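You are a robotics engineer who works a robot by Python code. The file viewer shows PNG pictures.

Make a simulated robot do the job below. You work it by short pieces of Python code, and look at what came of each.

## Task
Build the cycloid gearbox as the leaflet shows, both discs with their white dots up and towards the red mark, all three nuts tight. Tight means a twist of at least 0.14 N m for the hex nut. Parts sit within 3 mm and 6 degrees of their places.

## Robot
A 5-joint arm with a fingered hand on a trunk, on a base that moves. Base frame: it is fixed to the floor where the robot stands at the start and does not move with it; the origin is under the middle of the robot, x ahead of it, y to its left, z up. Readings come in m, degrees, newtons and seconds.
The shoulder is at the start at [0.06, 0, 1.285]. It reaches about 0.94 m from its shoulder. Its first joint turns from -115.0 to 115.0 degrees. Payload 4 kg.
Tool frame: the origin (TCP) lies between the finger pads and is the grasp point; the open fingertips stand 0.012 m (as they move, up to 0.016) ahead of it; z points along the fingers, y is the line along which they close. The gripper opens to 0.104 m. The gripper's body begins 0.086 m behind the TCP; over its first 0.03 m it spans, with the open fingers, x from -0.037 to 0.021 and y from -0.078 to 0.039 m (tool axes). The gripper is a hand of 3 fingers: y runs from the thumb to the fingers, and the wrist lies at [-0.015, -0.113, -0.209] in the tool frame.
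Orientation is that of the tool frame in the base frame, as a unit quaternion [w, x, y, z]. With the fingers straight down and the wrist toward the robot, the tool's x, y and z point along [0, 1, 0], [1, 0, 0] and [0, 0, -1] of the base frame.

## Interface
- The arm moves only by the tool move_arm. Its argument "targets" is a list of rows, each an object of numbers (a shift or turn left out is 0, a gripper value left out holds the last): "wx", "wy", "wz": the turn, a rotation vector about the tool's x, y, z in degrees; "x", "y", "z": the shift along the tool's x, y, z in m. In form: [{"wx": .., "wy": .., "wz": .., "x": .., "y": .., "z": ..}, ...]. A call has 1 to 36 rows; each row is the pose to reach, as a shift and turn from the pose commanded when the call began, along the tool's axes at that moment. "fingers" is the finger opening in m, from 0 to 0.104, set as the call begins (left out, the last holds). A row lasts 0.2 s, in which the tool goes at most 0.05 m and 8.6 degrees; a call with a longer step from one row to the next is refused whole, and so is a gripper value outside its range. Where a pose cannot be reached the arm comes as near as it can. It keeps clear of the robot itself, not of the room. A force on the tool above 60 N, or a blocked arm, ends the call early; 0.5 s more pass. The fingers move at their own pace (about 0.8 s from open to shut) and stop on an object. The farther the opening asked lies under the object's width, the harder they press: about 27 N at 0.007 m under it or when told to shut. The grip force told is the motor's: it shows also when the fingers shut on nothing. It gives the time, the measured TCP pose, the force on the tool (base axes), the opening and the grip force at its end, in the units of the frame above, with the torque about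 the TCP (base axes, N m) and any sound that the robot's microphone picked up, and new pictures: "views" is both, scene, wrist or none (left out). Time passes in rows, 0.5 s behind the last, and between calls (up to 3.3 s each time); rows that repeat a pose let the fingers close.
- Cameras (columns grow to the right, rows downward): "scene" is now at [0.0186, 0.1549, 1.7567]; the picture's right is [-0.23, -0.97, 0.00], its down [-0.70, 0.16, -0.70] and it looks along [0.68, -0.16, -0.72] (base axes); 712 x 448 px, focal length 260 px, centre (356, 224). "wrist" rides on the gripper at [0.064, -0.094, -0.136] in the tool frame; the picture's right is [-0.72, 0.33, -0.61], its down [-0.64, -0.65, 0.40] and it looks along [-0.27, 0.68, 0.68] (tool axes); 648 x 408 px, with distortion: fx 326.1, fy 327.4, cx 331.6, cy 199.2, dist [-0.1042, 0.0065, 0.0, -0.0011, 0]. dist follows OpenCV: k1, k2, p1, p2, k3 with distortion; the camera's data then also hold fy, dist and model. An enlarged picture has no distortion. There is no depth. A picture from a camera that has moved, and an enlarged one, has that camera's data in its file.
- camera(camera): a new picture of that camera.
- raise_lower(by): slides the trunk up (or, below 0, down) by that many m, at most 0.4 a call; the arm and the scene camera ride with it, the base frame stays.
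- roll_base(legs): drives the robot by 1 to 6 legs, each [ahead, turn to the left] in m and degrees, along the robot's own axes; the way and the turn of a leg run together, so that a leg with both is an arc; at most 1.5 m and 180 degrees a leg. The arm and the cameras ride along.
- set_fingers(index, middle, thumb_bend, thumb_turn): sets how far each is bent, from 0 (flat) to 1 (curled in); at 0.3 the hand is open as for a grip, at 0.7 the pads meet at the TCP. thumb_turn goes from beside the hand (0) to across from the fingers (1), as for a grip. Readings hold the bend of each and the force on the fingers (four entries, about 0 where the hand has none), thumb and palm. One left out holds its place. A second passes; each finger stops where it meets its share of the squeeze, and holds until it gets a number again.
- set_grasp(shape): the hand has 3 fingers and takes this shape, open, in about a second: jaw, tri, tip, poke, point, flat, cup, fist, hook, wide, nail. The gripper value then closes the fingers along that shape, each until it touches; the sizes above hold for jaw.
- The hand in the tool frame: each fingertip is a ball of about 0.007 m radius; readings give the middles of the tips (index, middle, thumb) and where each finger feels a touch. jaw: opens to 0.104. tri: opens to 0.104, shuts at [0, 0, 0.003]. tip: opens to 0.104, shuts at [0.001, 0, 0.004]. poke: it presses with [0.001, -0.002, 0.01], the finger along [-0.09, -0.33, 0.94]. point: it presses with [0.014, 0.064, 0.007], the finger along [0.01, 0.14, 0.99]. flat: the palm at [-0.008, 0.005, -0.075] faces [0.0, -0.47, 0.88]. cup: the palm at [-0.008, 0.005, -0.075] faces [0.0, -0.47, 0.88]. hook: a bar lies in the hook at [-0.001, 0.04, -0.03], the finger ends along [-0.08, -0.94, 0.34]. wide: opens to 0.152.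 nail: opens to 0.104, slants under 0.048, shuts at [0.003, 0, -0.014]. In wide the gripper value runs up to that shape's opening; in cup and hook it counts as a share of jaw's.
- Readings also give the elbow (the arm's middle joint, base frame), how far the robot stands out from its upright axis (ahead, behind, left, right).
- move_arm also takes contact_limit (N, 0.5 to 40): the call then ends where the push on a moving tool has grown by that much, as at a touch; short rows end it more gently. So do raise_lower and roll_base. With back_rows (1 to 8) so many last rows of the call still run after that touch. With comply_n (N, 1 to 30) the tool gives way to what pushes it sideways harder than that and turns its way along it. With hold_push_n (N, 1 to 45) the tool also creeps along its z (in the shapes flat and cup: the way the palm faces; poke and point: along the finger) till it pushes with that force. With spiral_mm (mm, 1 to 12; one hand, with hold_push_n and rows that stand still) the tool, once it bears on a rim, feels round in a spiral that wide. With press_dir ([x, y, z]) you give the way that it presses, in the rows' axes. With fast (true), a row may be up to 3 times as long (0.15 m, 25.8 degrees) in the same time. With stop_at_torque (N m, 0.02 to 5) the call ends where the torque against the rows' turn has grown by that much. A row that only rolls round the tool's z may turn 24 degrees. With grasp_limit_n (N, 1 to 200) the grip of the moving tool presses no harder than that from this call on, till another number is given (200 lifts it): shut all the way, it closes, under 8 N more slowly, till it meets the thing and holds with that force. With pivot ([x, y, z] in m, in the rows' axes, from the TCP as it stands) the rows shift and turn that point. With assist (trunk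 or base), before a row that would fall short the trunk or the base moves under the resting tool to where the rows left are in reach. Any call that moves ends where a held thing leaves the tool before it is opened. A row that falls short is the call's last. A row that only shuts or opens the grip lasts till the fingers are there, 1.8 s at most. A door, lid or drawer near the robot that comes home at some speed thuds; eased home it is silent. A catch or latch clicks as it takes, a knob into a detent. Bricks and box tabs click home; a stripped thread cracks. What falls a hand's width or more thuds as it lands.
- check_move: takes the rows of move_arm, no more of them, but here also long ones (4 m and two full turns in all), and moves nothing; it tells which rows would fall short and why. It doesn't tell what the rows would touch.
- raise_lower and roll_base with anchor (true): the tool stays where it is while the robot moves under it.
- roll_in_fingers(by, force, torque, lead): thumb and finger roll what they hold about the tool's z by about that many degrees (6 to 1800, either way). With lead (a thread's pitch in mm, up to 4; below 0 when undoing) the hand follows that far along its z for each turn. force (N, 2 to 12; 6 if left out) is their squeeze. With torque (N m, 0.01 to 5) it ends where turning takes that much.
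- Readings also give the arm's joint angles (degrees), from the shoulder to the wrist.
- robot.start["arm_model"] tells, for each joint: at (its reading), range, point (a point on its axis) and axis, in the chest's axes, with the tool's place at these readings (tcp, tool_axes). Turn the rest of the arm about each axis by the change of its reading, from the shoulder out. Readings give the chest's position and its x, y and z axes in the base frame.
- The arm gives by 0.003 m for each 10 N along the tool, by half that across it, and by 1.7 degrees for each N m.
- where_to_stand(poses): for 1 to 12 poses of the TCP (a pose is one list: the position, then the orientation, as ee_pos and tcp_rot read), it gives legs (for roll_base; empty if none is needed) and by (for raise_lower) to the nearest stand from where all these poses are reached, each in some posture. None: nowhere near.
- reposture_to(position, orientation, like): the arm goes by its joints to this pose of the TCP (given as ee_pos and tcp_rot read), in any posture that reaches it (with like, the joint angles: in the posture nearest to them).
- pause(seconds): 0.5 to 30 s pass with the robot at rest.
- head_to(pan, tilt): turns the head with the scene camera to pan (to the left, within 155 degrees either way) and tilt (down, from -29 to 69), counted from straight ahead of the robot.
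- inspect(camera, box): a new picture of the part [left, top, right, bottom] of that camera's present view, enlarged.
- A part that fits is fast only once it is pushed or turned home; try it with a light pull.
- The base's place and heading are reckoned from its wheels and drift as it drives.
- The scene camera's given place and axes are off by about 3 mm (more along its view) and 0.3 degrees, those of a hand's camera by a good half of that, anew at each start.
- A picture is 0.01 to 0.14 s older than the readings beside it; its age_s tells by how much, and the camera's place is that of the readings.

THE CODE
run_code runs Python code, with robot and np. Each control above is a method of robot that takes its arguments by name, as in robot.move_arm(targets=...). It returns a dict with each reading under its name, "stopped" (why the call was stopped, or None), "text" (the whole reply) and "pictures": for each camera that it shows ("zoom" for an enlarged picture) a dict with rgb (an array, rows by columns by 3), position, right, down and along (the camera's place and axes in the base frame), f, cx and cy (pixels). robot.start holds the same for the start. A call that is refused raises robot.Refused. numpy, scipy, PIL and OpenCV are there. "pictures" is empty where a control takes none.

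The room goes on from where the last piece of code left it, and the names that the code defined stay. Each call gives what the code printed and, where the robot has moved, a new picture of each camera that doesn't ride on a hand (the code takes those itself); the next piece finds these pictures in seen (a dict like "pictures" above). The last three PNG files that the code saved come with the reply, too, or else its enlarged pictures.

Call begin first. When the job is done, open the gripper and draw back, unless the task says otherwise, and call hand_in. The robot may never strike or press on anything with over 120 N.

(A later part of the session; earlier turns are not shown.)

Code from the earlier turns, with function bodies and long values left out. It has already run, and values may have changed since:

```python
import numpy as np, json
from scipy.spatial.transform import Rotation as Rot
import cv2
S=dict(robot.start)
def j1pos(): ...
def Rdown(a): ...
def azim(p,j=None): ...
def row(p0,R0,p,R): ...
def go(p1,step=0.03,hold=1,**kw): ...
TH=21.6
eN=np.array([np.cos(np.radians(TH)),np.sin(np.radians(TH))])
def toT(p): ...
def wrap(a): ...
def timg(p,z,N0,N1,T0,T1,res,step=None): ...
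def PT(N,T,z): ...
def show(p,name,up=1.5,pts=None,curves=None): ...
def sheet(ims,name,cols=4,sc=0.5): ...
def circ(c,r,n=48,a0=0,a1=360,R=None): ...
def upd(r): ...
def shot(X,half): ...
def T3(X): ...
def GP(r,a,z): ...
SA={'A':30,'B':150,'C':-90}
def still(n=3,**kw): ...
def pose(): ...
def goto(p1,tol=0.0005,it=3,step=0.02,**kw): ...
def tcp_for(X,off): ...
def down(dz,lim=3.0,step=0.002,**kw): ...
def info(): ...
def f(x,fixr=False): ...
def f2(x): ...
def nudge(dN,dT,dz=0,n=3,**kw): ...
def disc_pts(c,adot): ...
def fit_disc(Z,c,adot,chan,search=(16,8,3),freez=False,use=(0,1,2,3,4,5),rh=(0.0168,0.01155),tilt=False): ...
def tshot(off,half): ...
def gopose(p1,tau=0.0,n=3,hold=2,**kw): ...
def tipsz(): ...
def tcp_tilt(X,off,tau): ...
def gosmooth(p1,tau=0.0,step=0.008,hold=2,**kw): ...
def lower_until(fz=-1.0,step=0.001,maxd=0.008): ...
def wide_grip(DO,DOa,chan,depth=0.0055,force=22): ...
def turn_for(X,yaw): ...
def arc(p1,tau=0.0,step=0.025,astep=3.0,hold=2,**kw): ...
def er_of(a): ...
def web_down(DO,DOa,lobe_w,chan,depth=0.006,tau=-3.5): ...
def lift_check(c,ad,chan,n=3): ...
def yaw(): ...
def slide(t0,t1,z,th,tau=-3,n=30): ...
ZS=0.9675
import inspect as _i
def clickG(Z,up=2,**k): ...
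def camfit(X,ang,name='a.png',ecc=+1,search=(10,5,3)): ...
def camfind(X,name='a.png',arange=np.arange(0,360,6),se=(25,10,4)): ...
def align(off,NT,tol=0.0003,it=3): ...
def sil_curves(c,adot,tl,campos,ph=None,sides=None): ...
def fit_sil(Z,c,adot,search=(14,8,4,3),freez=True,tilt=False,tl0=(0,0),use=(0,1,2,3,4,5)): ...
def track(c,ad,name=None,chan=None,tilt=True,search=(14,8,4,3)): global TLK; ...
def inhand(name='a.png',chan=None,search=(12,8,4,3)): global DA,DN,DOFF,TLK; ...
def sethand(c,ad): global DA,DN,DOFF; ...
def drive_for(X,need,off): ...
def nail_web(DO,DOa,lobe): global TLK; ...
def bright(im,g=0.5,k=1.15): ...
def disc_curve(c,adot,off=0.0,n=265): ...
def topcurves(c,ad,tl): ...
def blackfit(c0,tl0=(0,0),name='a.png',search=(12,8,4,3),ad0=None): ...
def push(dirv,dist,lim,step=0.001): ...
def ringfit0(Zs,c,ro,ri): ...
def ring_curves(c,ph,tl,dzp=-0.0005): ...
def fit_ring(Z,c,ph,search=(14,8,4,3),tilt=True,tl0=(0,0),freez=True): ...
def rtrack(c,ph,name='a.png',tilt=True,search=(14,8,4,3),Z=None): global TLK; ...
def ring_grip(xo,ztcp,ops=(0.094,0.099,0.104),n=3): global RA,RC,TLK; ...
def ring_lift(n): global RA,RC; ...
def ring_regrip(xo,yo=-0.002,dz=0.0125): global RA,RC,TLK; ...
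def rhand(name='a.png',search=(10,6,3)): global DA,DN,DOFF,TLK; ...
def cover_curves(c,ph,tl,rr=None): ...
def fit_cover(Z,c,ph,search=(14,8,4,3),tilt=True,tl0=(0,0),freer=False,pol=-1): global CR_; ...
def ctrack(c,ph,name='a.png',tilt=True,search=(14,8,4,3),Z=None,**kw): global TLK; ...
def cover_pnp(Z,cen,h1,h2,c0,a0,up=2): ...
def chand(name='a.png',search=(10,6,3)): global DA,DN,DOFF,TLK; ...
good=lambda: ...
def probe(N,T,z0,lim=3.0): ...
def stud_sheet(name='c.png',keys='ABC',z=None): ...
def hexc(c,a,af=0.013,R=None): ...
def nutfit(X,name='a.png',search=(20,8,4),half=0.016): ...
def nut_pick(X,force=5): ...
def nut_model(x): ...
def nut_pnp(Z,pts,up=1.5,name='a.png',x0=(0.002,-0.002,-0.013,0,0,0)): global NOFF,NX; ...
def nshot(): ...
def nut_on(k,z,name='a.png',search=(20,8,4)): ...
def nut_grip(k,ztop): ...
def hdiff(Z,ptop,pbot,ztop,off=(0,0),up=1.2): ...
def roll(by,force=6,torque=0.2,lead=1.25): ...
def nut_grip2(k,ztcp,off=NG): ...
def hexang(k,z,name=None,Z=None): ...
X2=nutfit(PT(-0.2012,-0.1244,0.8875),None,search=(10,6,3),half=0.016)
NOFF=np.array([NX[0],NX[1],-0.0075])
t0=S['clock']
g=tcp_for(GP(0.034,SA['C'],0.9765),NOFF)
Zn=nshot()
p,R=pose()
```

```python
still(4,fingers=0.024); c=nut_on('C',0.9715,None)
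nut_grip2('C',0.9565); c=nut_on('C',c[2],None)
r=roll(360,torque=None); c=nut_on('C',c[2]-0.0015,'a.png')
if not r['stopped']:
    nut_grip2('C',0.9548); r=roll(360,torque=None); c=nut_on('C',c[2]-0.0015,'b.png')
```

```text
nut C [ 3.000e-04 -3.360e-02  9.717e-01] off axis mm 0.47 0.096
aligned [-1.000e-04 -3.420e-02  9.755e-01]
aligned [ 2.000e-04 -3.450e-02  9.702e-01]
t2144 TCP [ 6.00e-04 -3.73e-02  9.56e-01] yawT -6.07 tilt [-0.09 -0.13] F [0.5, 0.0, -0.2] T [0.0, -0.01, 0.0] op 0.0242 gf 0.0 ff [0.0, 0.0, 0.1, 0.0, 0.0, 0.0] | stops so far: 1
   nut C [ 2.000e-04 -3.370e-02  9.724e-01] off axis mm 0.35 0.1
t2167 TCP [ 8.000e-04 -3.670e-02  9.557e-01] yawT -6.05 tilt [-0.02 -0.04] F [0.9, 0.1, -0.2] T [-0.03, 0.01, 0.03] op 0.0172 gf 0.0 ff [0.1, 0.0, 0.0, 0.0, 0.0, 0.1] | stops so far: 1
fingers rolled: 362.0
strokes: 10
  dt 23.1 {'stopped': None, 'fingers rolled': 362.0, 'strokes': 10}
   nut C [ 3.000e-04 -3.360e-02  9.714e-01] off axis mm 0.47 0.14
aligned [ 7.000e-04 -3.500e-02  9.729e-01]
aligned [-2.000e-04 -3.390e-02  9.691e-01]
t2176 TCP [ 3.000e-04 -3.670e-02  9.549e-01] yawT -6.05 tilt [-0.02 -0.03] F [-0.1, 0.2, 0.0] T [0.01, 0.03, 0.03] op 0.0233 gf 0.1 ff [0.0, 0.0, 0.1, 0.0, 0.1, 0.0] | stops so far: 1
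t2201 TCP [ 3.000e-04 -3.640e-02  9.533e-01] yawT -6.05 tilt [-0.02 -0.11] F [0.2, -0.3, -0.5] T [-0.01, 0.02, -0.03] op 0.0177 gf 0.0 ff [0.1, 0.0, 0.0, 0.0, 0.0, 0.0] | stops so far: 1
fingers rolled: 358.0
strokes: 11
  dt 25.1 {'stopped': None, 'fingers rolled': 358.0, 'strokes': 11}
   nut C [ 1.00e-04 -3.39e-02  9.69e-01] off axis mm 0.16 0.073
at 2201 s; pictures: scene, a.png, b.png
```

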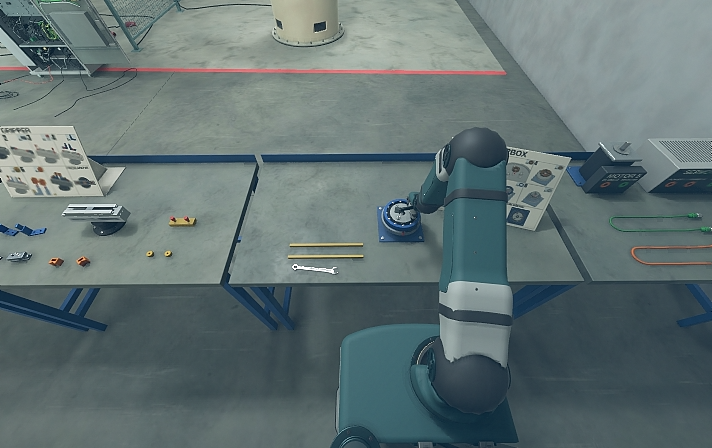

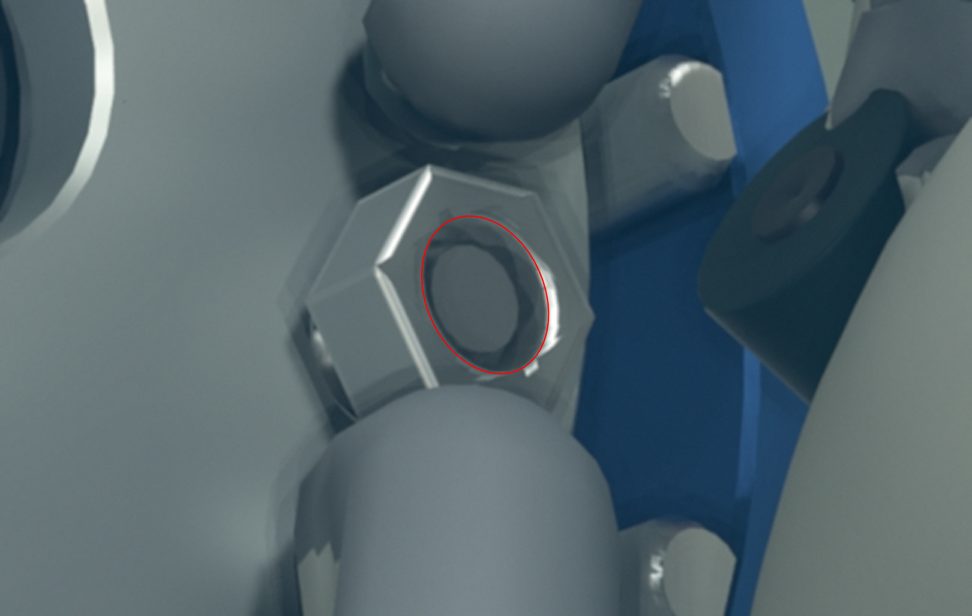

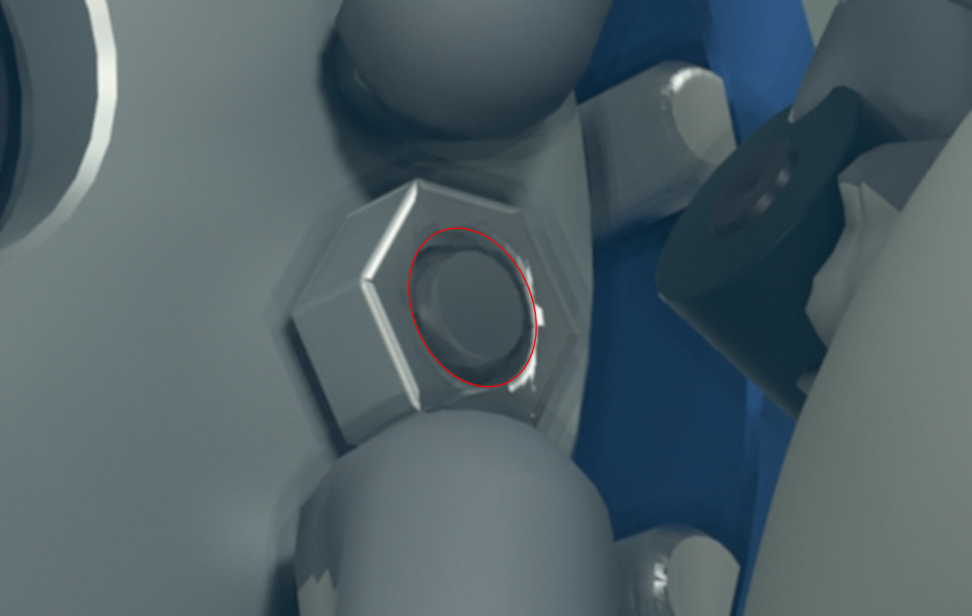

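```python
r=roll(360,torque=None,lead=None); c=nut_on('C',c[2]-0.0015,'a.png'); im0=hexang('C',0.9665)
if not r['stopped']:
    r=roll(360,torque=None,lead=None); c=nut_on('C',c[2]-0.001,'b.png')
im1=hexang('C',0.9665); sheet([im0,im1],'c.png',cols=2,sc=1)
```

```text
t2225 TCP [ 3.000e-04 -3.650e-02  9.534e-01] yawT -6.06 tilt [-0.02 -0.11] F [-0.1, 1.5, -0.2] T [0.04, -0.04, -0.03] op 0.0173 gf 0.1 ff [0.0, 0.0, 0.0, 0.1, 0.0, 0.0] | stops so far: 1
fingers rolled: 360.0
strokes: 11
  dt 24.4 {'stopped': None, 'fingers rolled': 360.0, 'strokes': 11}
   nut C [ 1.000e-04 -3.390e-02  9.675e-01] off axis mm 0.15 0.107
t2232 TCP [-4.000e-04 -3.540e-02  9.538e-01] yawT -6.06 tilt [ 0.02 -0.1 ] F [0.4, 0.4, -0.3] T [-0.02, 0.01, 0.01] op 0.0154 gf 0.1 ff [0.0, 0.1, 0.0, 0.0, 0.1, 0.0] | stops so far: 1
fingers rolled: 85.0
strokes: 2
stopped: it turns too hard, or the strokes slip, at about 0.09 N m
  dt 7.2 {'stopped': 'it turns too hard, or the strokes slip, at about 0.09 N m', 'fingers rolled': 85.0, 'strokes': 2}
   nut C [ 5.000e-04 -3.350e-02  9.688e-01] off axis mm 0.71 0.206
at 2232 s; pictures: scene, a.png, b.png, c.png
```

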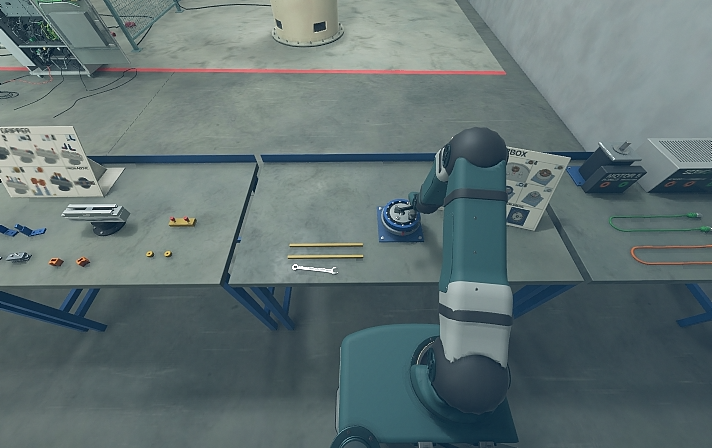

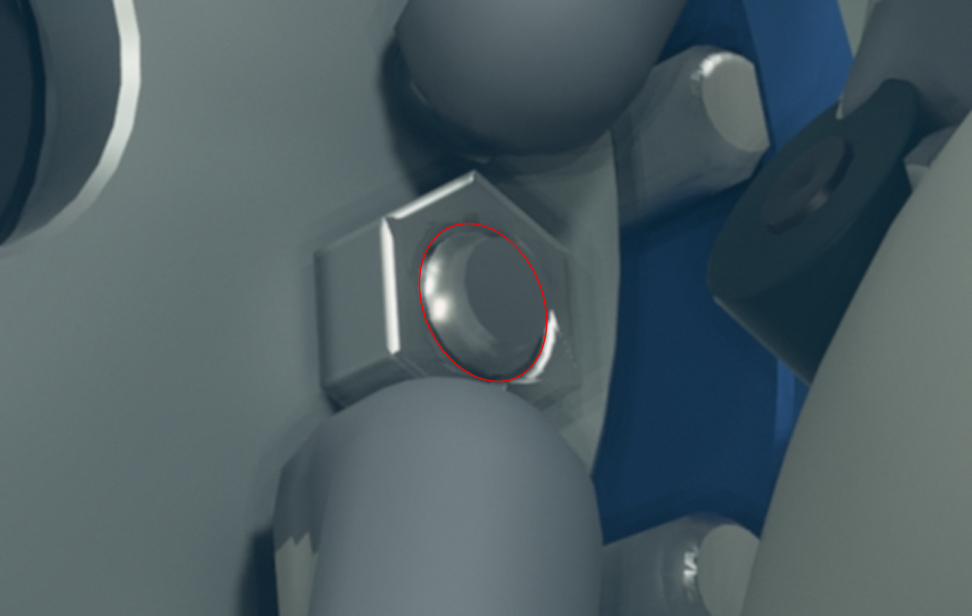

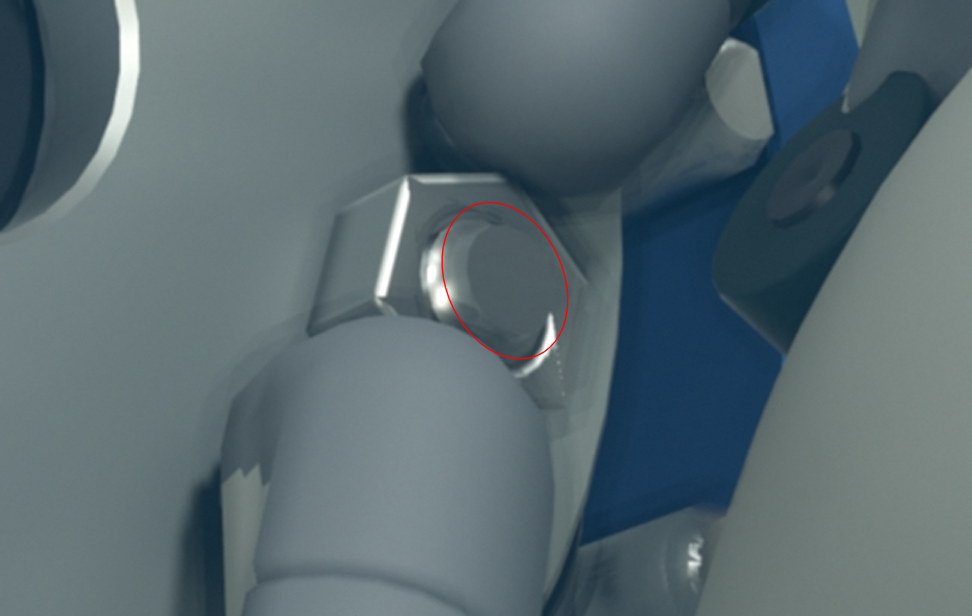

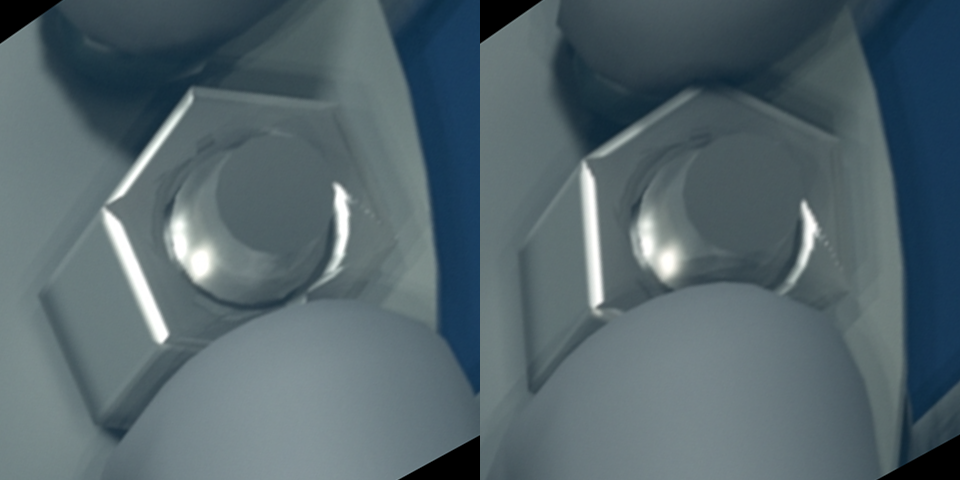

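```python
from scipy.ndimage import map_coordinates, gaussian_filter
from scipy.optimize import minimize
def hexfit(k,z=0.9668,Z=None):
    X=GP(0.034,SA[k],z); Z=Z or shot(X,0.014); t=toT(X); res=0.00005
    im=timg(Z,z,t[0]-0.012,t[0]+0.012,t[1]-0.012,t[1]+0.012,res); g=gaussian_filter(im.astype(float).mean(2),1.5)
    gy,gx=np.gradient(g); c0=(np.array(g.shape[::-1])-1)/2
    def score(x,ap=0.00635/res):
        s=0
        for j in range(6):
            a=np.radians(x[2]+60*j); n=np.array([-np.sin(a),-np.cos(a)]); e=np.array([n[1],-n[0]])
            P=c0+x[:2]+n*ap+np.outer(np.linspace(-0.42,0.42,21)*ap,e)
            v=0
            for dd in (0,):
                v=map_coordinates(gx,[P[:,1],P[:,0]],order=1)*n[0]+map_coordinates(gy,[P[:,1],P[:,0]],order=1)*n[1]
            s+=np.sqrt(abs(v.mean()))
        return -s
    best=[]
    for a in np.arange(-30,30,3.):
        for dx in np.arange(-30,31,5.):
            for dy in np.arange(-30,31,5.): best.append((score(np.array([dx,dy,a])),dx,dy,a))
    best.sort(); rs=[minimize(score,b[1:],method='Nelder-Mead',options=dict(initial_simplex=np.array(b[1:])+np.vstack([np.zeros(3),np.eye(3)*2]))) for b in best[:6]]
    x=min(rs,key=lambda r:r.fun).x
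    out=cv2.normalize(im,None,0,255,cv2.NORM_MINMAX).copy()
    for j in range(6):
        a=np.radians(x[2]+30+60*j); q=c0+x[:2]+np.array([-np.sin(a),-np.cos(a)])*0.0074/res; cv2.circle(out,(int(q[0]),int(q[1])),3,(255,0,0),-1)
    cv2.putText(out,'%s %.1f'%(k,x[2]),(5,25),0,0.8,(255,255,0),2)
    print('   hex',k,'angle %.1f'%x[2],'centre mm',(-x[1]*res*1000).round(2),(-x[0]*res*1000).round(2))
    return x[2],out
still(4,fingers=0.036); a0,im0=hexfit('C')
nut_grip2('C',0.9533); r=roll(120,force=12,torque=None,lead=None)
still(4,fingers=0.036); a1,im1=hexfit('C'); sheet([im0,im1],'c.png',cols=2,sc=1)
```

```text
hex C angle -26.2 centre mm 0.83 -0.4
aligned [-0.     -0.0344  0.9716]
aligned [ 2.000e-04 -3.410e-02  9.666e-01]
t2244 TCP [ 6.000e-04 -3.680e-02  9.524e-01] yawT -6.00 tilt [-0.06 -0.17] F [-0.5, -0.3, -0.8] T [-0.03, -0.01, 0.02] op 0.024 gf 0.1 ff [0.1, 0.0, 0.0, 0.0, 0.0, 0.0] | stops so far: 1
t2251 TCP [ 0.0014 -0.0372  0.9528] yawT -6.07 tilt [-0.04  0.23] F [0.2, 0.0, 0.3] T [0.0, -0.01, 0.0] op 0.0192 gf 0.0 ff [0.0, 0.0, 0.0, 0.0, 0.1, 0.1] | stops so far: 1
fingers rolled: 77.0
strokes: 2
stopped: it turns too hard, or the strokes slip, at about 0.12 N m
  dt 7.6 {'stopped': 'it turns too hard, or the strokes slip, at about 0.12 N m', 'fingers rolled': 77.0, 'strokes': 2}
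   hex C angle 30.0 centre mm 1.12 -0.47
at 2252 s; pictures: scene, c.png
```

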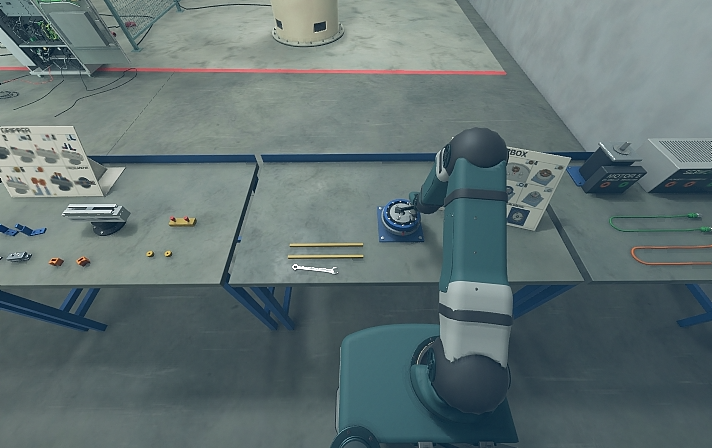

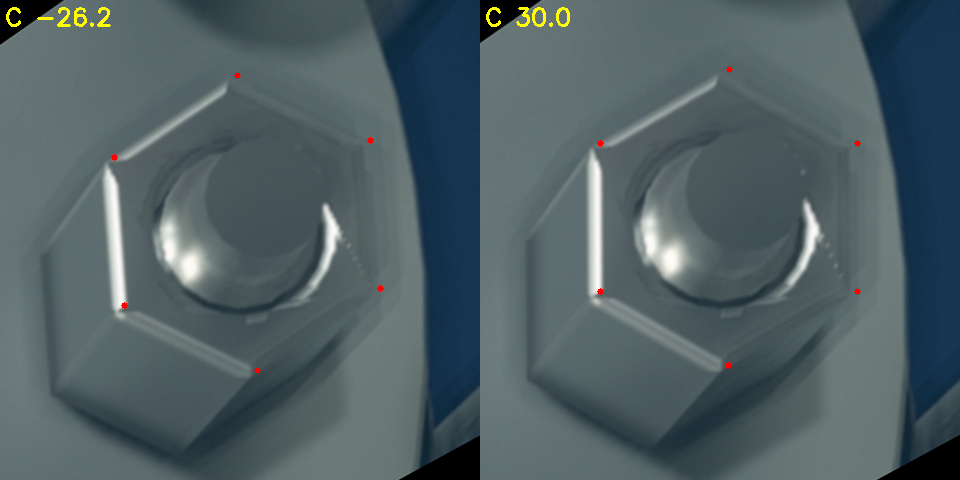

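```python
import pprint; pprint.pprint(robot.start['arm_model'])
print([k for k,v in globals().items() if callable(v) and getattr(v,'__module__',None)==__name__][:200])
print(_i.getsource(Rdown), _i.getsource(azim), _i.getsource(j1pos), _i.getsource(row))
```

```text
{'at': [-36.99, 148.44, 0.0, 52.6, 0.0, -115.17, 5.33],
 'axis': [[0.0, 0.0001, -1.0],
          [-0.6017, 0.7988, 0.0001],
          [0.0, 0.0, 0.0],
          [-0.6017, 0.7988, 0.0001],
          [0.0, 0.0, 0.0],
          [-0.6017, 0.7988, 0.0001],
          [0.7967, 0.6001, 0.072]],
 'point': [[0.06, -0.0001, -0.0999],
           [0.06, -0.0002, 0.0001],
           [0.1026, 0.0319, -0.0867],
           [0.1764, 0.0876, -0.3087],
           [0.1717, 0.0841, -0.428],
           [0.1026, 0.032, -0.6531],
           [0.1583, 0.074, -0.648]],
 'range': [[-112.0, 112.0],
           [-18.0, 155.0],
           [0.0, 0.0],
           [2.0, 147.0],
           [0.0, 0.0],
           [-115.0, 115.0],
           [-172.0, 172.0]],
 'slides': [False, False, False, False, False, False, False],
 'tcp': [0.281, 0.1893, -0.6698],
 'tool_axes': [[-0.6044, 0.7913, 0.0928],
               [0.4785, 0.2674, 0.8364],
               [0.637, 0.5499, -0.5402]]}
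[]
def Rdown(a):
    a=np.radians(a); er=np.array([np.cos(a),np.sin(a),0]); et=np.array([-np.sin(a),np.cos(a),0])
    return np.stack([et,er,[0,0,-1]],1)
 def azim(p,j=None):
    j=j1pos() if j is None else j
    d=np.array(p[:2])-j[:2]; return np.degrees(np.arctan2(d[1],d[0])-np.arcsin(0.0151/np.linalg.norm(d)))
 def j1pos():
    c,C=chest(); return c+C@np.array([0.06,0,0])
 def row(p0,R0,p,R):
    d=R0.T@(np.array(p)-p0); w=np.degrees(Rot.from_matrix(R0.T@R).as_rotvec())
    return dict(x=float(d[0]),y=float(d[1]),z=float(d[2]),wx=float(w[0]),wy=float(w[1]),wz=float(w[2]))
at 2252 s; pictures: none, as the robot has not moved
```

```python
AX7=np.array([0,0.602,0.7986]); AX7/=np.linalg.norm(AX7); WR=np.array([-0.0151,-0.113,-0.209])
def twist_pose(X,off,phi):
    """pose with the last joint rolled by phi, pinch line level, tool point off at X"""
    Q=Rot.from_rotvec(np.radians(phi)*AX7).as_matrix(); y=Q[:,1]; tau=-np.arctan2(y[2],y[1]); Q=Rot.from_rotvec([tau,0,0]).as_matrix()@Q
    az=azim(X); j=j1pos()
    for _ in range(6):
        R=Rdown(az)@Q; p=X-R@off; W=p+R@WR; az=np.degrees(np.arctan2(*(W-j)[1::-1]))
    return p,R
PC=np.array([0.0027,-0.0008,-0.0105])   # pinch point at nut mid height
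X=GP(0.034,SA['C'],0.9638); p0,R0=pose()
rows=[]
for phi in (-20,-10,0,10,20):
    p,R=twist_pose(X,PC,phi); rows.append(row(p0,R0,p,R)); print(phi,T3(p),'yaw %.1f'%wrap(np.degrees(np.arctan2(R[1,1],R[0,1]))-TH),'tilt',np.degrees(np.arcsin(R[2,:2])).round(1))
print(robot.check_move(targets=rows)['text'])
```

```text
-20 [ 0.0017 -0.0386  0.9541] yaw 10.9 tilt [-12.4   0. ]
-10 [ 0.001  -0.0378  0.9536] yaw 2.4 tilt [-6.1  0. ]
0 [ 5.000e-04 -3.680e-02  9.533e-01] yaw -6.1 tilt [0. 0.]
10 [ 4.000e-04 -3.570e-02  9.531e-01] yaw -14.6 tilt [6.1 0. ]
20 [ 6.00e-04 -3.47e-02  9.53e-01] yaw -22.9 tilt [12.4  0. ]
every row is in reach
fingertips at the last pose, as now bent (base frame): [[-0.094, -0.27, 0.966], [-0.126, -0.281, 0.997], [-0.144, -0.26, 0.968]]
at 2252 s; pictures: scene
```

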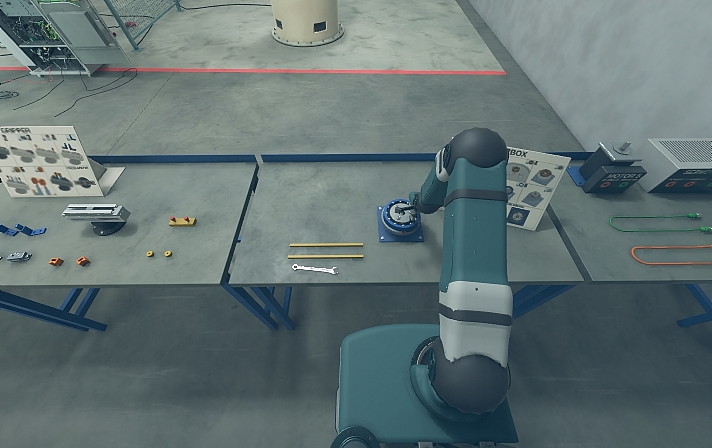

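```python
def tw_go(X,phi0,phi1,step=2.5,hold=2,dX=None,**kw):
    p0,R0=pose(); n=max(1,int(np.ceil(abs(phi1-phi0)/step))); pa,Ra=twist_pose(X,PC,phi0); e=p0-pa; rows=[]
    for k in range(1,n+1):
        p,R=twist_pose(X,PC,phi0+(phi1-phi0)*k/n); rows.append(row(p0,R0,p+e*(1-k/n),R))
    return upd(robot.move_arm(targets=rows+[rows[-1]]*hold,**kw))
def tq(X,n=1):
    v=[]
    for i in range(n):
        if i: upd(robot.pause(seconds=0.5))
        p,R=pose(); F=np.array(S['wrist_force']); T=np.array(S['torque']); v.append(T[2]+np.cross(p-X,F)[2])
    return np.array(v)
def twinfo(X,n=1):
    v=tq(X,n); p,R=pose(); print('yaw %.1f'%wrap(np.degrees(np.arctan2(R[1,1],R[0,1]))-TH),'pc',(1000*(T3(p+R@PC)-T3(X))).round(1),'Tz',v.round(3),'F',S['wrist_force'],'op',S['opening'],'gf',S['grasp_force'],'ff',S['finger forces'],'tips',S['fingertips'][0],S['fingertips'][2]); return v
X=GP(0.034,SA['C'],0.9638)+np.r_[eN[:2]*0.0003,0]
still(3,fingers=0.026); p,R=pose(); go(p+[0,0,0.003],hold=2)
Xh=X+[0,0,0.003]; tw_go(Xh,0,-20); tw_go(Xh,-20,-20); twinfo(X,5)
tw_go(X,-20,-20,contact_limit=3); tw_go(X,-20,-20); twinfo(X,3)
show(shot(X,0.02),'a.png')
```

```text
yaw 10.7 pc [-0.2 -0.2  3.5] Tz [ 0.028  0.009 -0.002 -0.01  -0.021] F [-0.4, 0.3, 0.1] op 0.0264 gf 0.1 ff [0.0, 0.0, 0.0, 0.0, 0.1, 0.0] tips [0.0022, 0.0193, -0.0135] [0.0015, -0.0205, -0.0149]
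yaw 10.8 pc [0.  0.2 0. ] Tz [-0.026 -0.02  -0.027] F [1.3, -0.9, 2.4] op 0.0265 gf 0.0 ff [0.1, 0.0, 0.0, 0.0, 0.1, 0.1] tips [0.0022, 0.0193, -0.0135] [0.0015, -0.0205, -0.0149]
at 2262 s; pictures: scene, a.png
```

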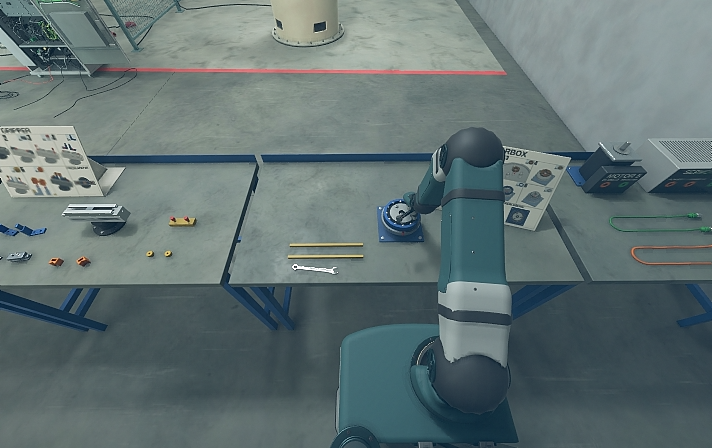

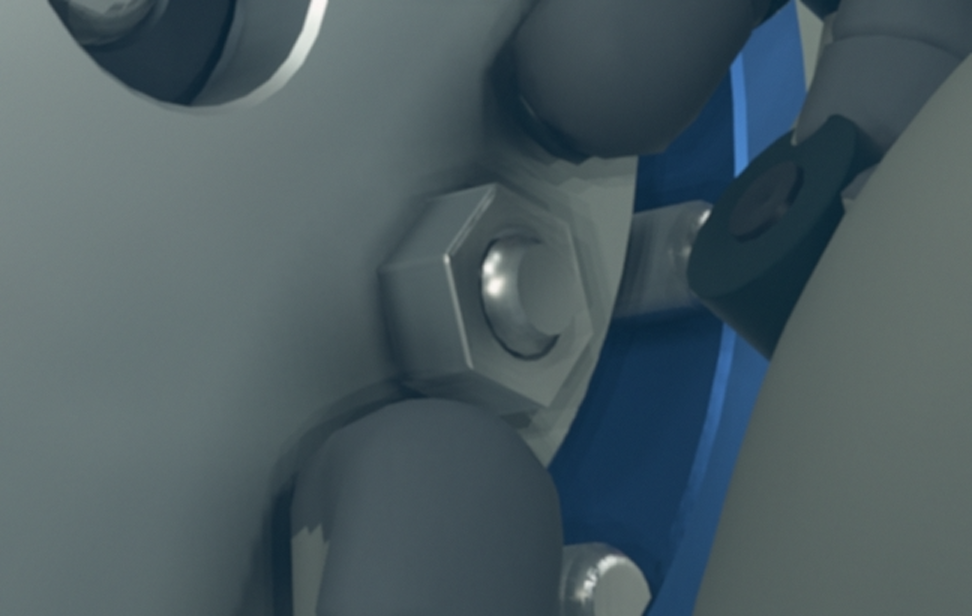

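```python
print(S['mean force'],S.get('touch'))
upd(robot.pause(seconds=1.5)); print(S['mean force'],S['finger forces'],S.get('touch'))
r=still(8,fingers=0.0,grasp_limit_n=20); twinfo(X,3); print(S['mean force'],S.get('touch'))
show(shot(X,0.02),'a.png')
```

```text
[0.56, -1.39, 2.71] [[0.0014, 0.0047, -0.0104], None, [0.0012, -0.0081, -0.0097]]
[0.69, -1.07, 2.68] [0.0, 0.0, 0.0, 0.0, 0.0, 0.0] [[0.0014, 0.0047, -0.0104], None, [0.0012, -0.0081, -0.0097]]
yaw 10.9 pc [0.8 0.8 0.1] Tz [0.102 0.08  0.058] F [2.3, 0.0, 4.5] op 0.0092 gf 20.5 ff [19.1, 0.0, 0.1, 0.1, 18.1, 0.0] tips [0.0025, 0.0105, -0.0136] [0.0018, -0.0131, -0.0161]
[1.36, 0.29, 4.47] [[0.0005, 0.0073, -0.0079], None, [0.0023, -0.0074, -0.01]]
at 2268 s; pictures: scene, a.png
```

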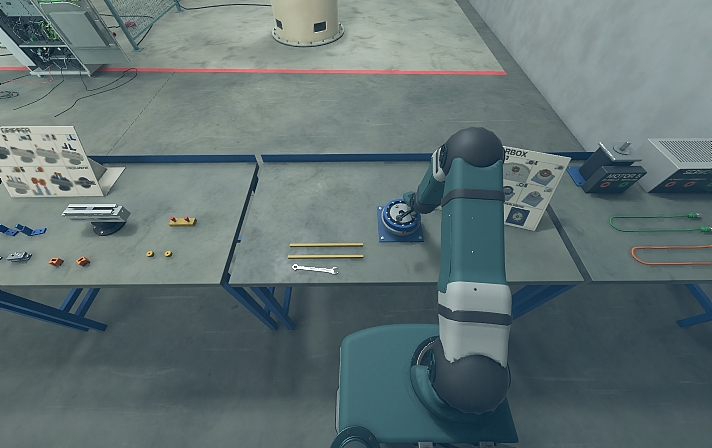

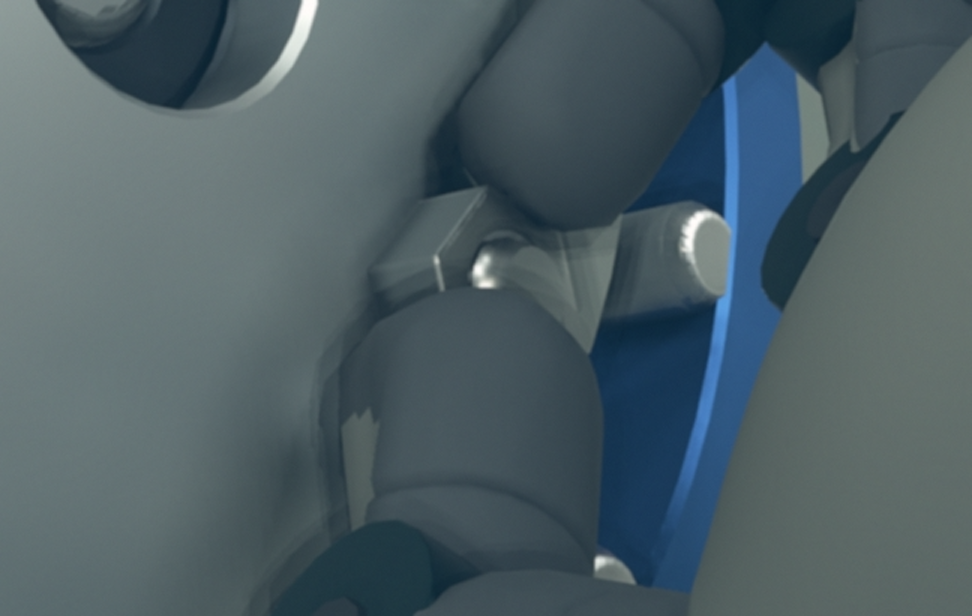

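```python
def tw_step(X,phi0,phi1,hold=1,**kw):
    """relative step along the twist path from the commanded pose"""
    p0,R0=twist_pose(X,PC,phi0); n=max(1,int(np.ceil(abs(phi1-phi0)/2))); rows=[row(p0,R0,*twist_pose(X,PC,phi0+(phi1-phi0)*k/n)) for k in range(1,n+1)]
    return upd(robot.move_arm(targets=rows+[rows[-1]]*hold,**kw))
phi=-20
while phi<20:
    r=tw_step(X,phi,phi+4); phi+=4; print(phi,end=' '); v=twinfo(X,2)
    if r['stopped'] or v.mean()>0.21 or np.linalg.norm(S['wrist_force'])>15: break
show(shot(X,0.02),'a.png'); print(S['text'][-300:])
```

```text
-16 yaw 7.6 pc [0.8 1.1 0.1] Tz [0.072 0.088] F [1.9, 0.9, 4.8] op 0.0091 gf 19.7 ff [20.2, 0.1, 0.1, 0.1, 19.6, 0.0] tips [0.0032, 0.0125, -0.0126] [0.0018, -0.0131, -0.0161]
-12 yaw 4.4 pc [1.  0.9 0.7] Tz [0.074 0.1  ] F [0.1, 0.0, 5.6] op 0.0091 gf 20.6 ff [20.3, 0.0, 0.0, 0.1, 21.5, 0.0] tips [0.0032, 0.0125, -0.0126] [0.0011, -0.013, -0.0149]
-8 yaw 1.2 pc [0.9 1.  0.3] Tz [0.073 0.096] F [2.1, 0.5, 6.7] op 0.0092 gf 19.7 ff [21.5, 0.0, 0.0, 0.0, 21.3, 0.0] tips [0.0032, 0.0125, -0.0126] [0.0011, -0.013, -0.0149]
-4 yaw -2.3 pc [1.  0.3 0.7] Tz [0.049 0.063] F [2.9, 2.4, 4.4] op 0.0092 gf 19.8 ff [20.5, 0.0, 0.1, 0.0, 19.8, 0.0] tips [0.0032, 0.0125, -0.0126] [0.0008, -0.0136, -0.0167]
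0 yaw -5.9 pc [0.6 0.7 0.5] Tz [0.055 0.056] F [2.1, 1.1, 4.5] op 0.0092 gf 20.2 ff [20.6, 0.1, 0.1, 0.2, 19.7, 0.1] tips [0.0032, 0.0125, -0.0126] [0.0008, -0.0136, -0.0167]
4 yaw -8.7 pc [ 3.3  5.5 -0.4] Tz [0.146 0.193] F [6.0, 32.5, -0.1] op 0.0057 gf 19.6 ff [31.8, 0.0, 0.0, 0.0, 17.5, 0.0] tips [0.0033, 0.0085, -0.014] [0.0047, -0.0106, -0.0158]
ravel left (down, up): [-0.83, 0.16]
robot x, y, heading: [-0.7544, -0.3323, 10.1]
stands out: [0.696, 0.286, 0.326, 0.326]
chest position: [-0.7535, -0.328, 1.3167]
chest axes: [[0.9842, 0.1768, -0.0011], [-0.1768, 0.9842, -0.0035], [0.0005, 0.0037, 1.0]]
head pan, tilt: [0.0, 54.9]
stops so far: 1
at 2275 s; pictures: scene, a.png
```

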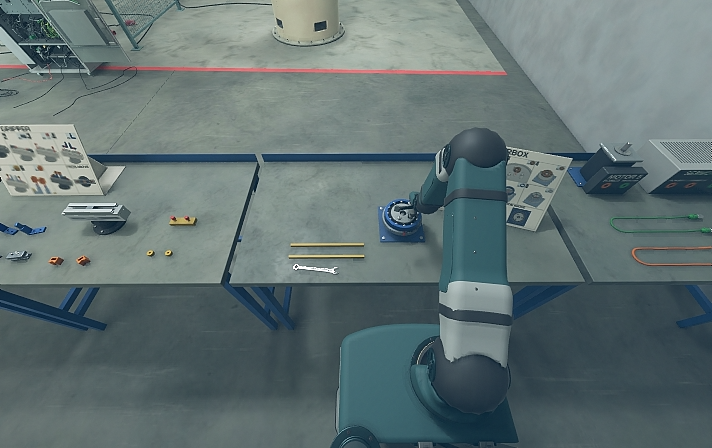

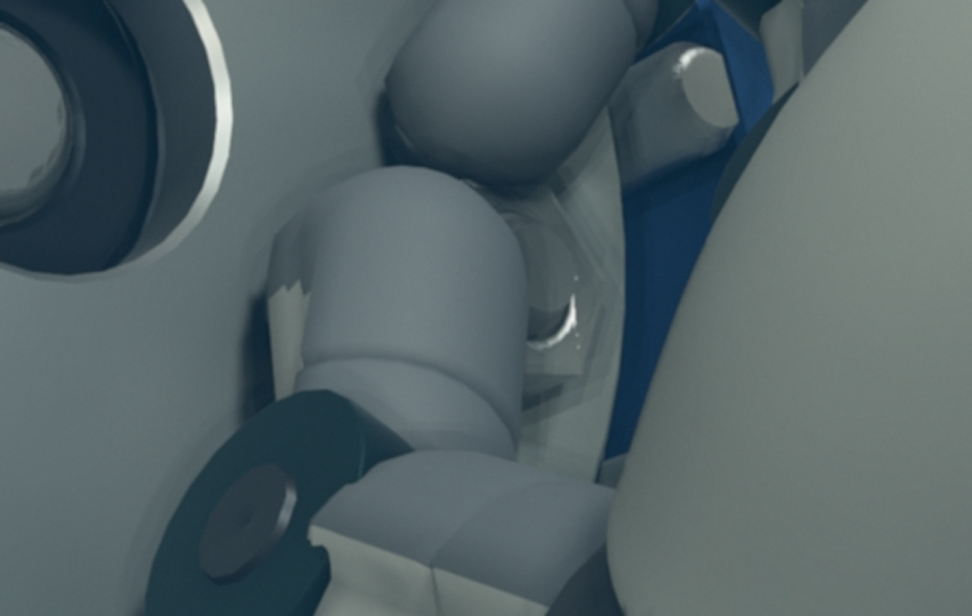

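```python
r=still(6,fingers=0.03); info(); print(S['chest position'],S['robot x, y, heading'])
p,R=pose(); still(3,fingers=0.036); arc(p+[0,0,0.003]); info()
a1,im1=hexfit('C'); sheet([im0,im1],'c.png',cols=2,sc=1)
```

```text
t2279 TCP [ 0.0028 -0.0315  0.9528] yawT -7.96 tilt [ 1.63 -0.02] F [0.1, -0.7, 1.1] T [-0.05, 0.0, 0.04] op 0.0304 gf 0.0 ff [0.0, 0.0, 0.0, 0.0, 0.0, 0.0] | stops so far: 1
[-0.7551, -0.3319, 1.3172] [-0.7544, -0.3323, 10.0]
t2281 TCP [ 3.000e-04 -3.520e-02  9.554e-01] yawT -7.12 tilt [ 0.82 -0.29] F [-1.2, 0.3, 0.4] T [0.02, 0.02, 0.03] op 0.0351 gf 0.0 ff [0.0, 0.0, 0.1, 0.0, 0.1, 0.1] | stops so far: 1
   hex C angle 22.1 centre mm 0.5 -0.21
at 2281 s; pictures: scene, c.png
```

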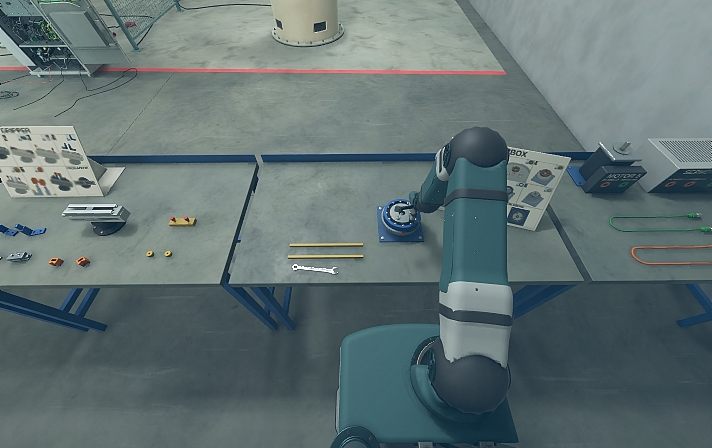

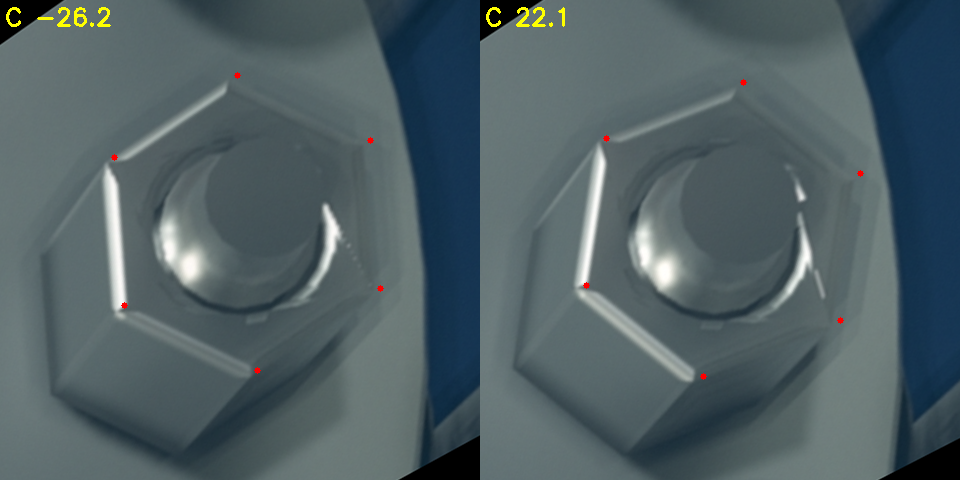

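```python
p,R=pose(); arc(np.r_[p[:2],1.0]); 
for sh in ('tri','jaw','tip'):
    upd(robot.set_grasp(shape=sh))
    for op in (0.026,0.013):
        still(5,fingers=op); print(sh,op,S['opening'],S['fingertips'],S['bend'])
    p,R=pose(); show(shot(p,0.035),{'tri':'a.png','jaw':'b.png','tip':'c.png'}[sh])
```

```text
tri 0.026 0.0277 [[0.0082, 0.02, 0.0036], [-0.0089, 0.0201, 0.0032], [-0.0002, -0.0203, 0.0035]] [0.6, 0.6, 0.59, 1.0]
tri 0.013 0.0122 [[0.0092, 0.013, 0.004], [-0.0087, 0.0134, 0.0039], [0.0002, -0.0142, 0.0031]] [0.65, 0.65, 0.65, 1.0]
jaw 0.026 0.0265 [[0.0055, 0.0204, 0.0047], [-0.0117, 0.0188, 0.0044], [0.0005, -0.0207, 0.0027]] [0.61, 0.6, 0.6, 1.0]
jaw 0.013 0.0113 [[0.0058, 0.013, 0.0042], [-0.0107, 0.0138, 0.004], [0.0003, -0.0144, 0.0028]] [0.65, 0.65, 0.66, 1.0]
tip 0.026 0.0274 [[-0.0003, 0.0194, 0.0033], [-0.0086, -0.0045, -0.0471], [0.0001, -0.0212, 0.0025]] [0.61, 0.93, 0.6, 1.0]
tip 0.013 0.0124 [[0.0001, 0.0125, 0.004], [-0.0086, -0.0045, -0.0471], [0.0007, -0.0145, 0.0033]] [0.64, 0.93, 0.65, 1.0]
at 2298 s; pictures: scene, a.png, b.png, c.png
```

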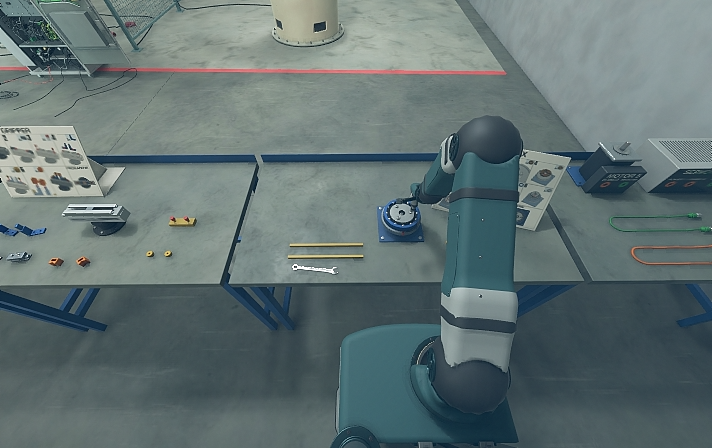

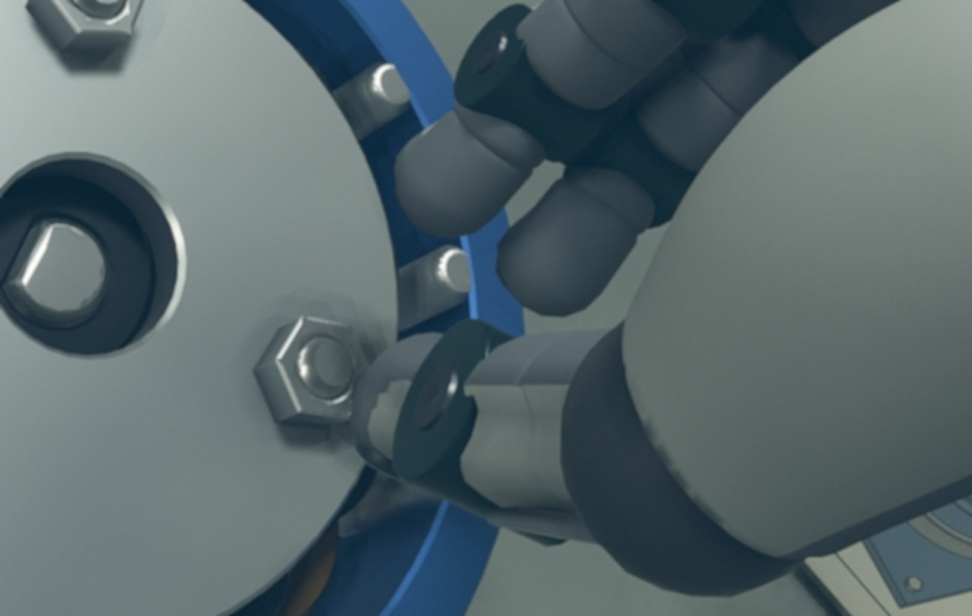

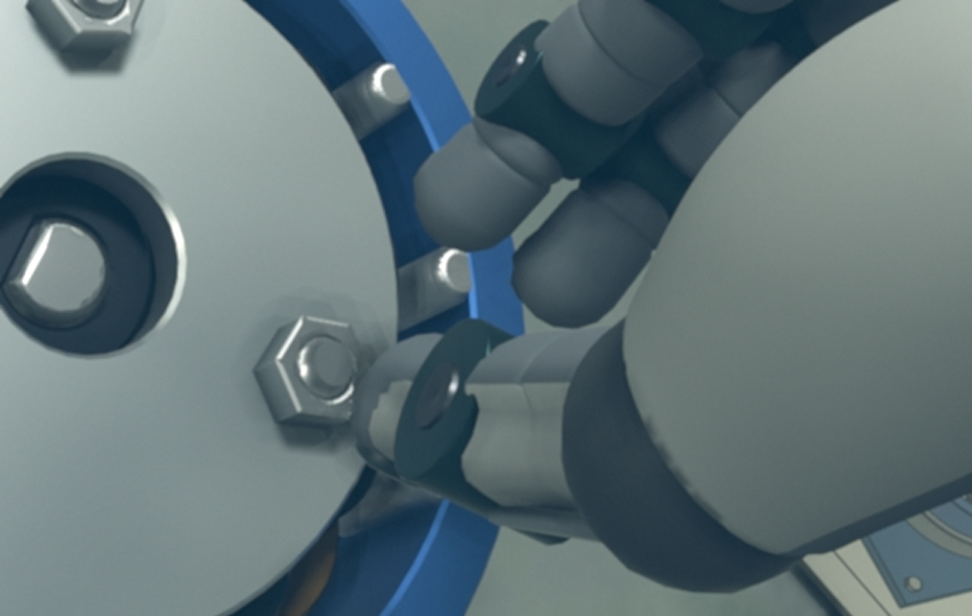

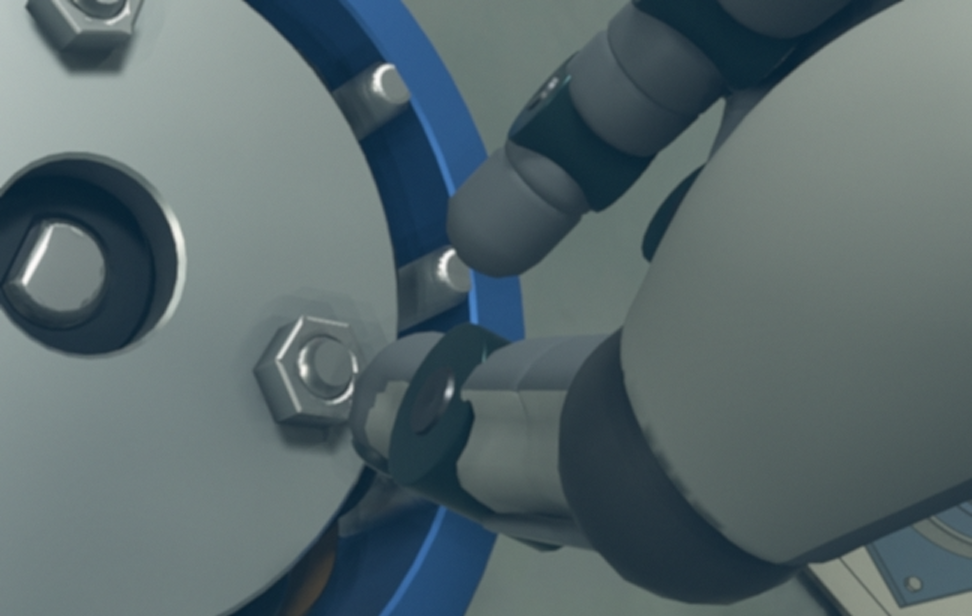

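```python
still(4,fingers=0.026); PC=np.array([0.0002,-0.001,0.0033])
X=GP(0.034,SA['C'],0.9665)+np.r_[eN[:2]*0.0003,0]
Xh=X+[0,0,0.012]; goto(tcp_for(Xh,PC)); tw_go(Xh,0,-24); tw_go(Xh,-24,-24); twinfo(X)
Xh=X+[0,0,0.003]; tw_go(Xh,-24,-24,contact_limit=2); tw_go(Xh,-24,-24); twinfo(X)
r=down(0.006,lim=1.5,step=0.0005); twinfo(X); print(r['stopped'],S.get('touch'))
show(shot(X,0.022),'a.png')
```

```text
yaw 14.8 pc [ 0.3  0.6 11.3] Tz [-0.001] F [0.1, -0.6, 0.2] op 0.0246 gf 0.0 ff [0.0, 0.1, 0.0, 0.1, 0.1, 0.0] tips [-0.0005, 0.0196, 0.0041] [-0.0007, -0.0213, 0.0027]
yaw 14.4 pc [ 0.1 -0.4  3.3] Tz [-0.022] F [0.4, -1.8, 3.7] op 0.0252 gf 0.1 ff [0.0, 0.0, 0.1, 0.0, 0.0, 0.0] tips [0.0001, 0.02, 0.0043] [-0.0007, -0.0213, 0.0027]
yaw 14.4 pc [-0.9 -0.1  3.2] Tz [-0.011] F [0.6, 0.4, -0.1] op 0.0252 gf 0.0 ff [0.0, 0.0, 0.0, 0.1, 0.0, 0.0] tips [0.0005, 0.0203, 0.0038] [-0.0007, -0.0213, 0.0027]
stopped in row 4: the force on the tool changed by as much as was asked; the commanded pose now lies on the row's line, as far along as the tool got [[-0.0007, 0.0042, -0.0083], None, [0.0021, -0.0059, -0.0089]]
at 2309 s; pictures: scene, a.png
```

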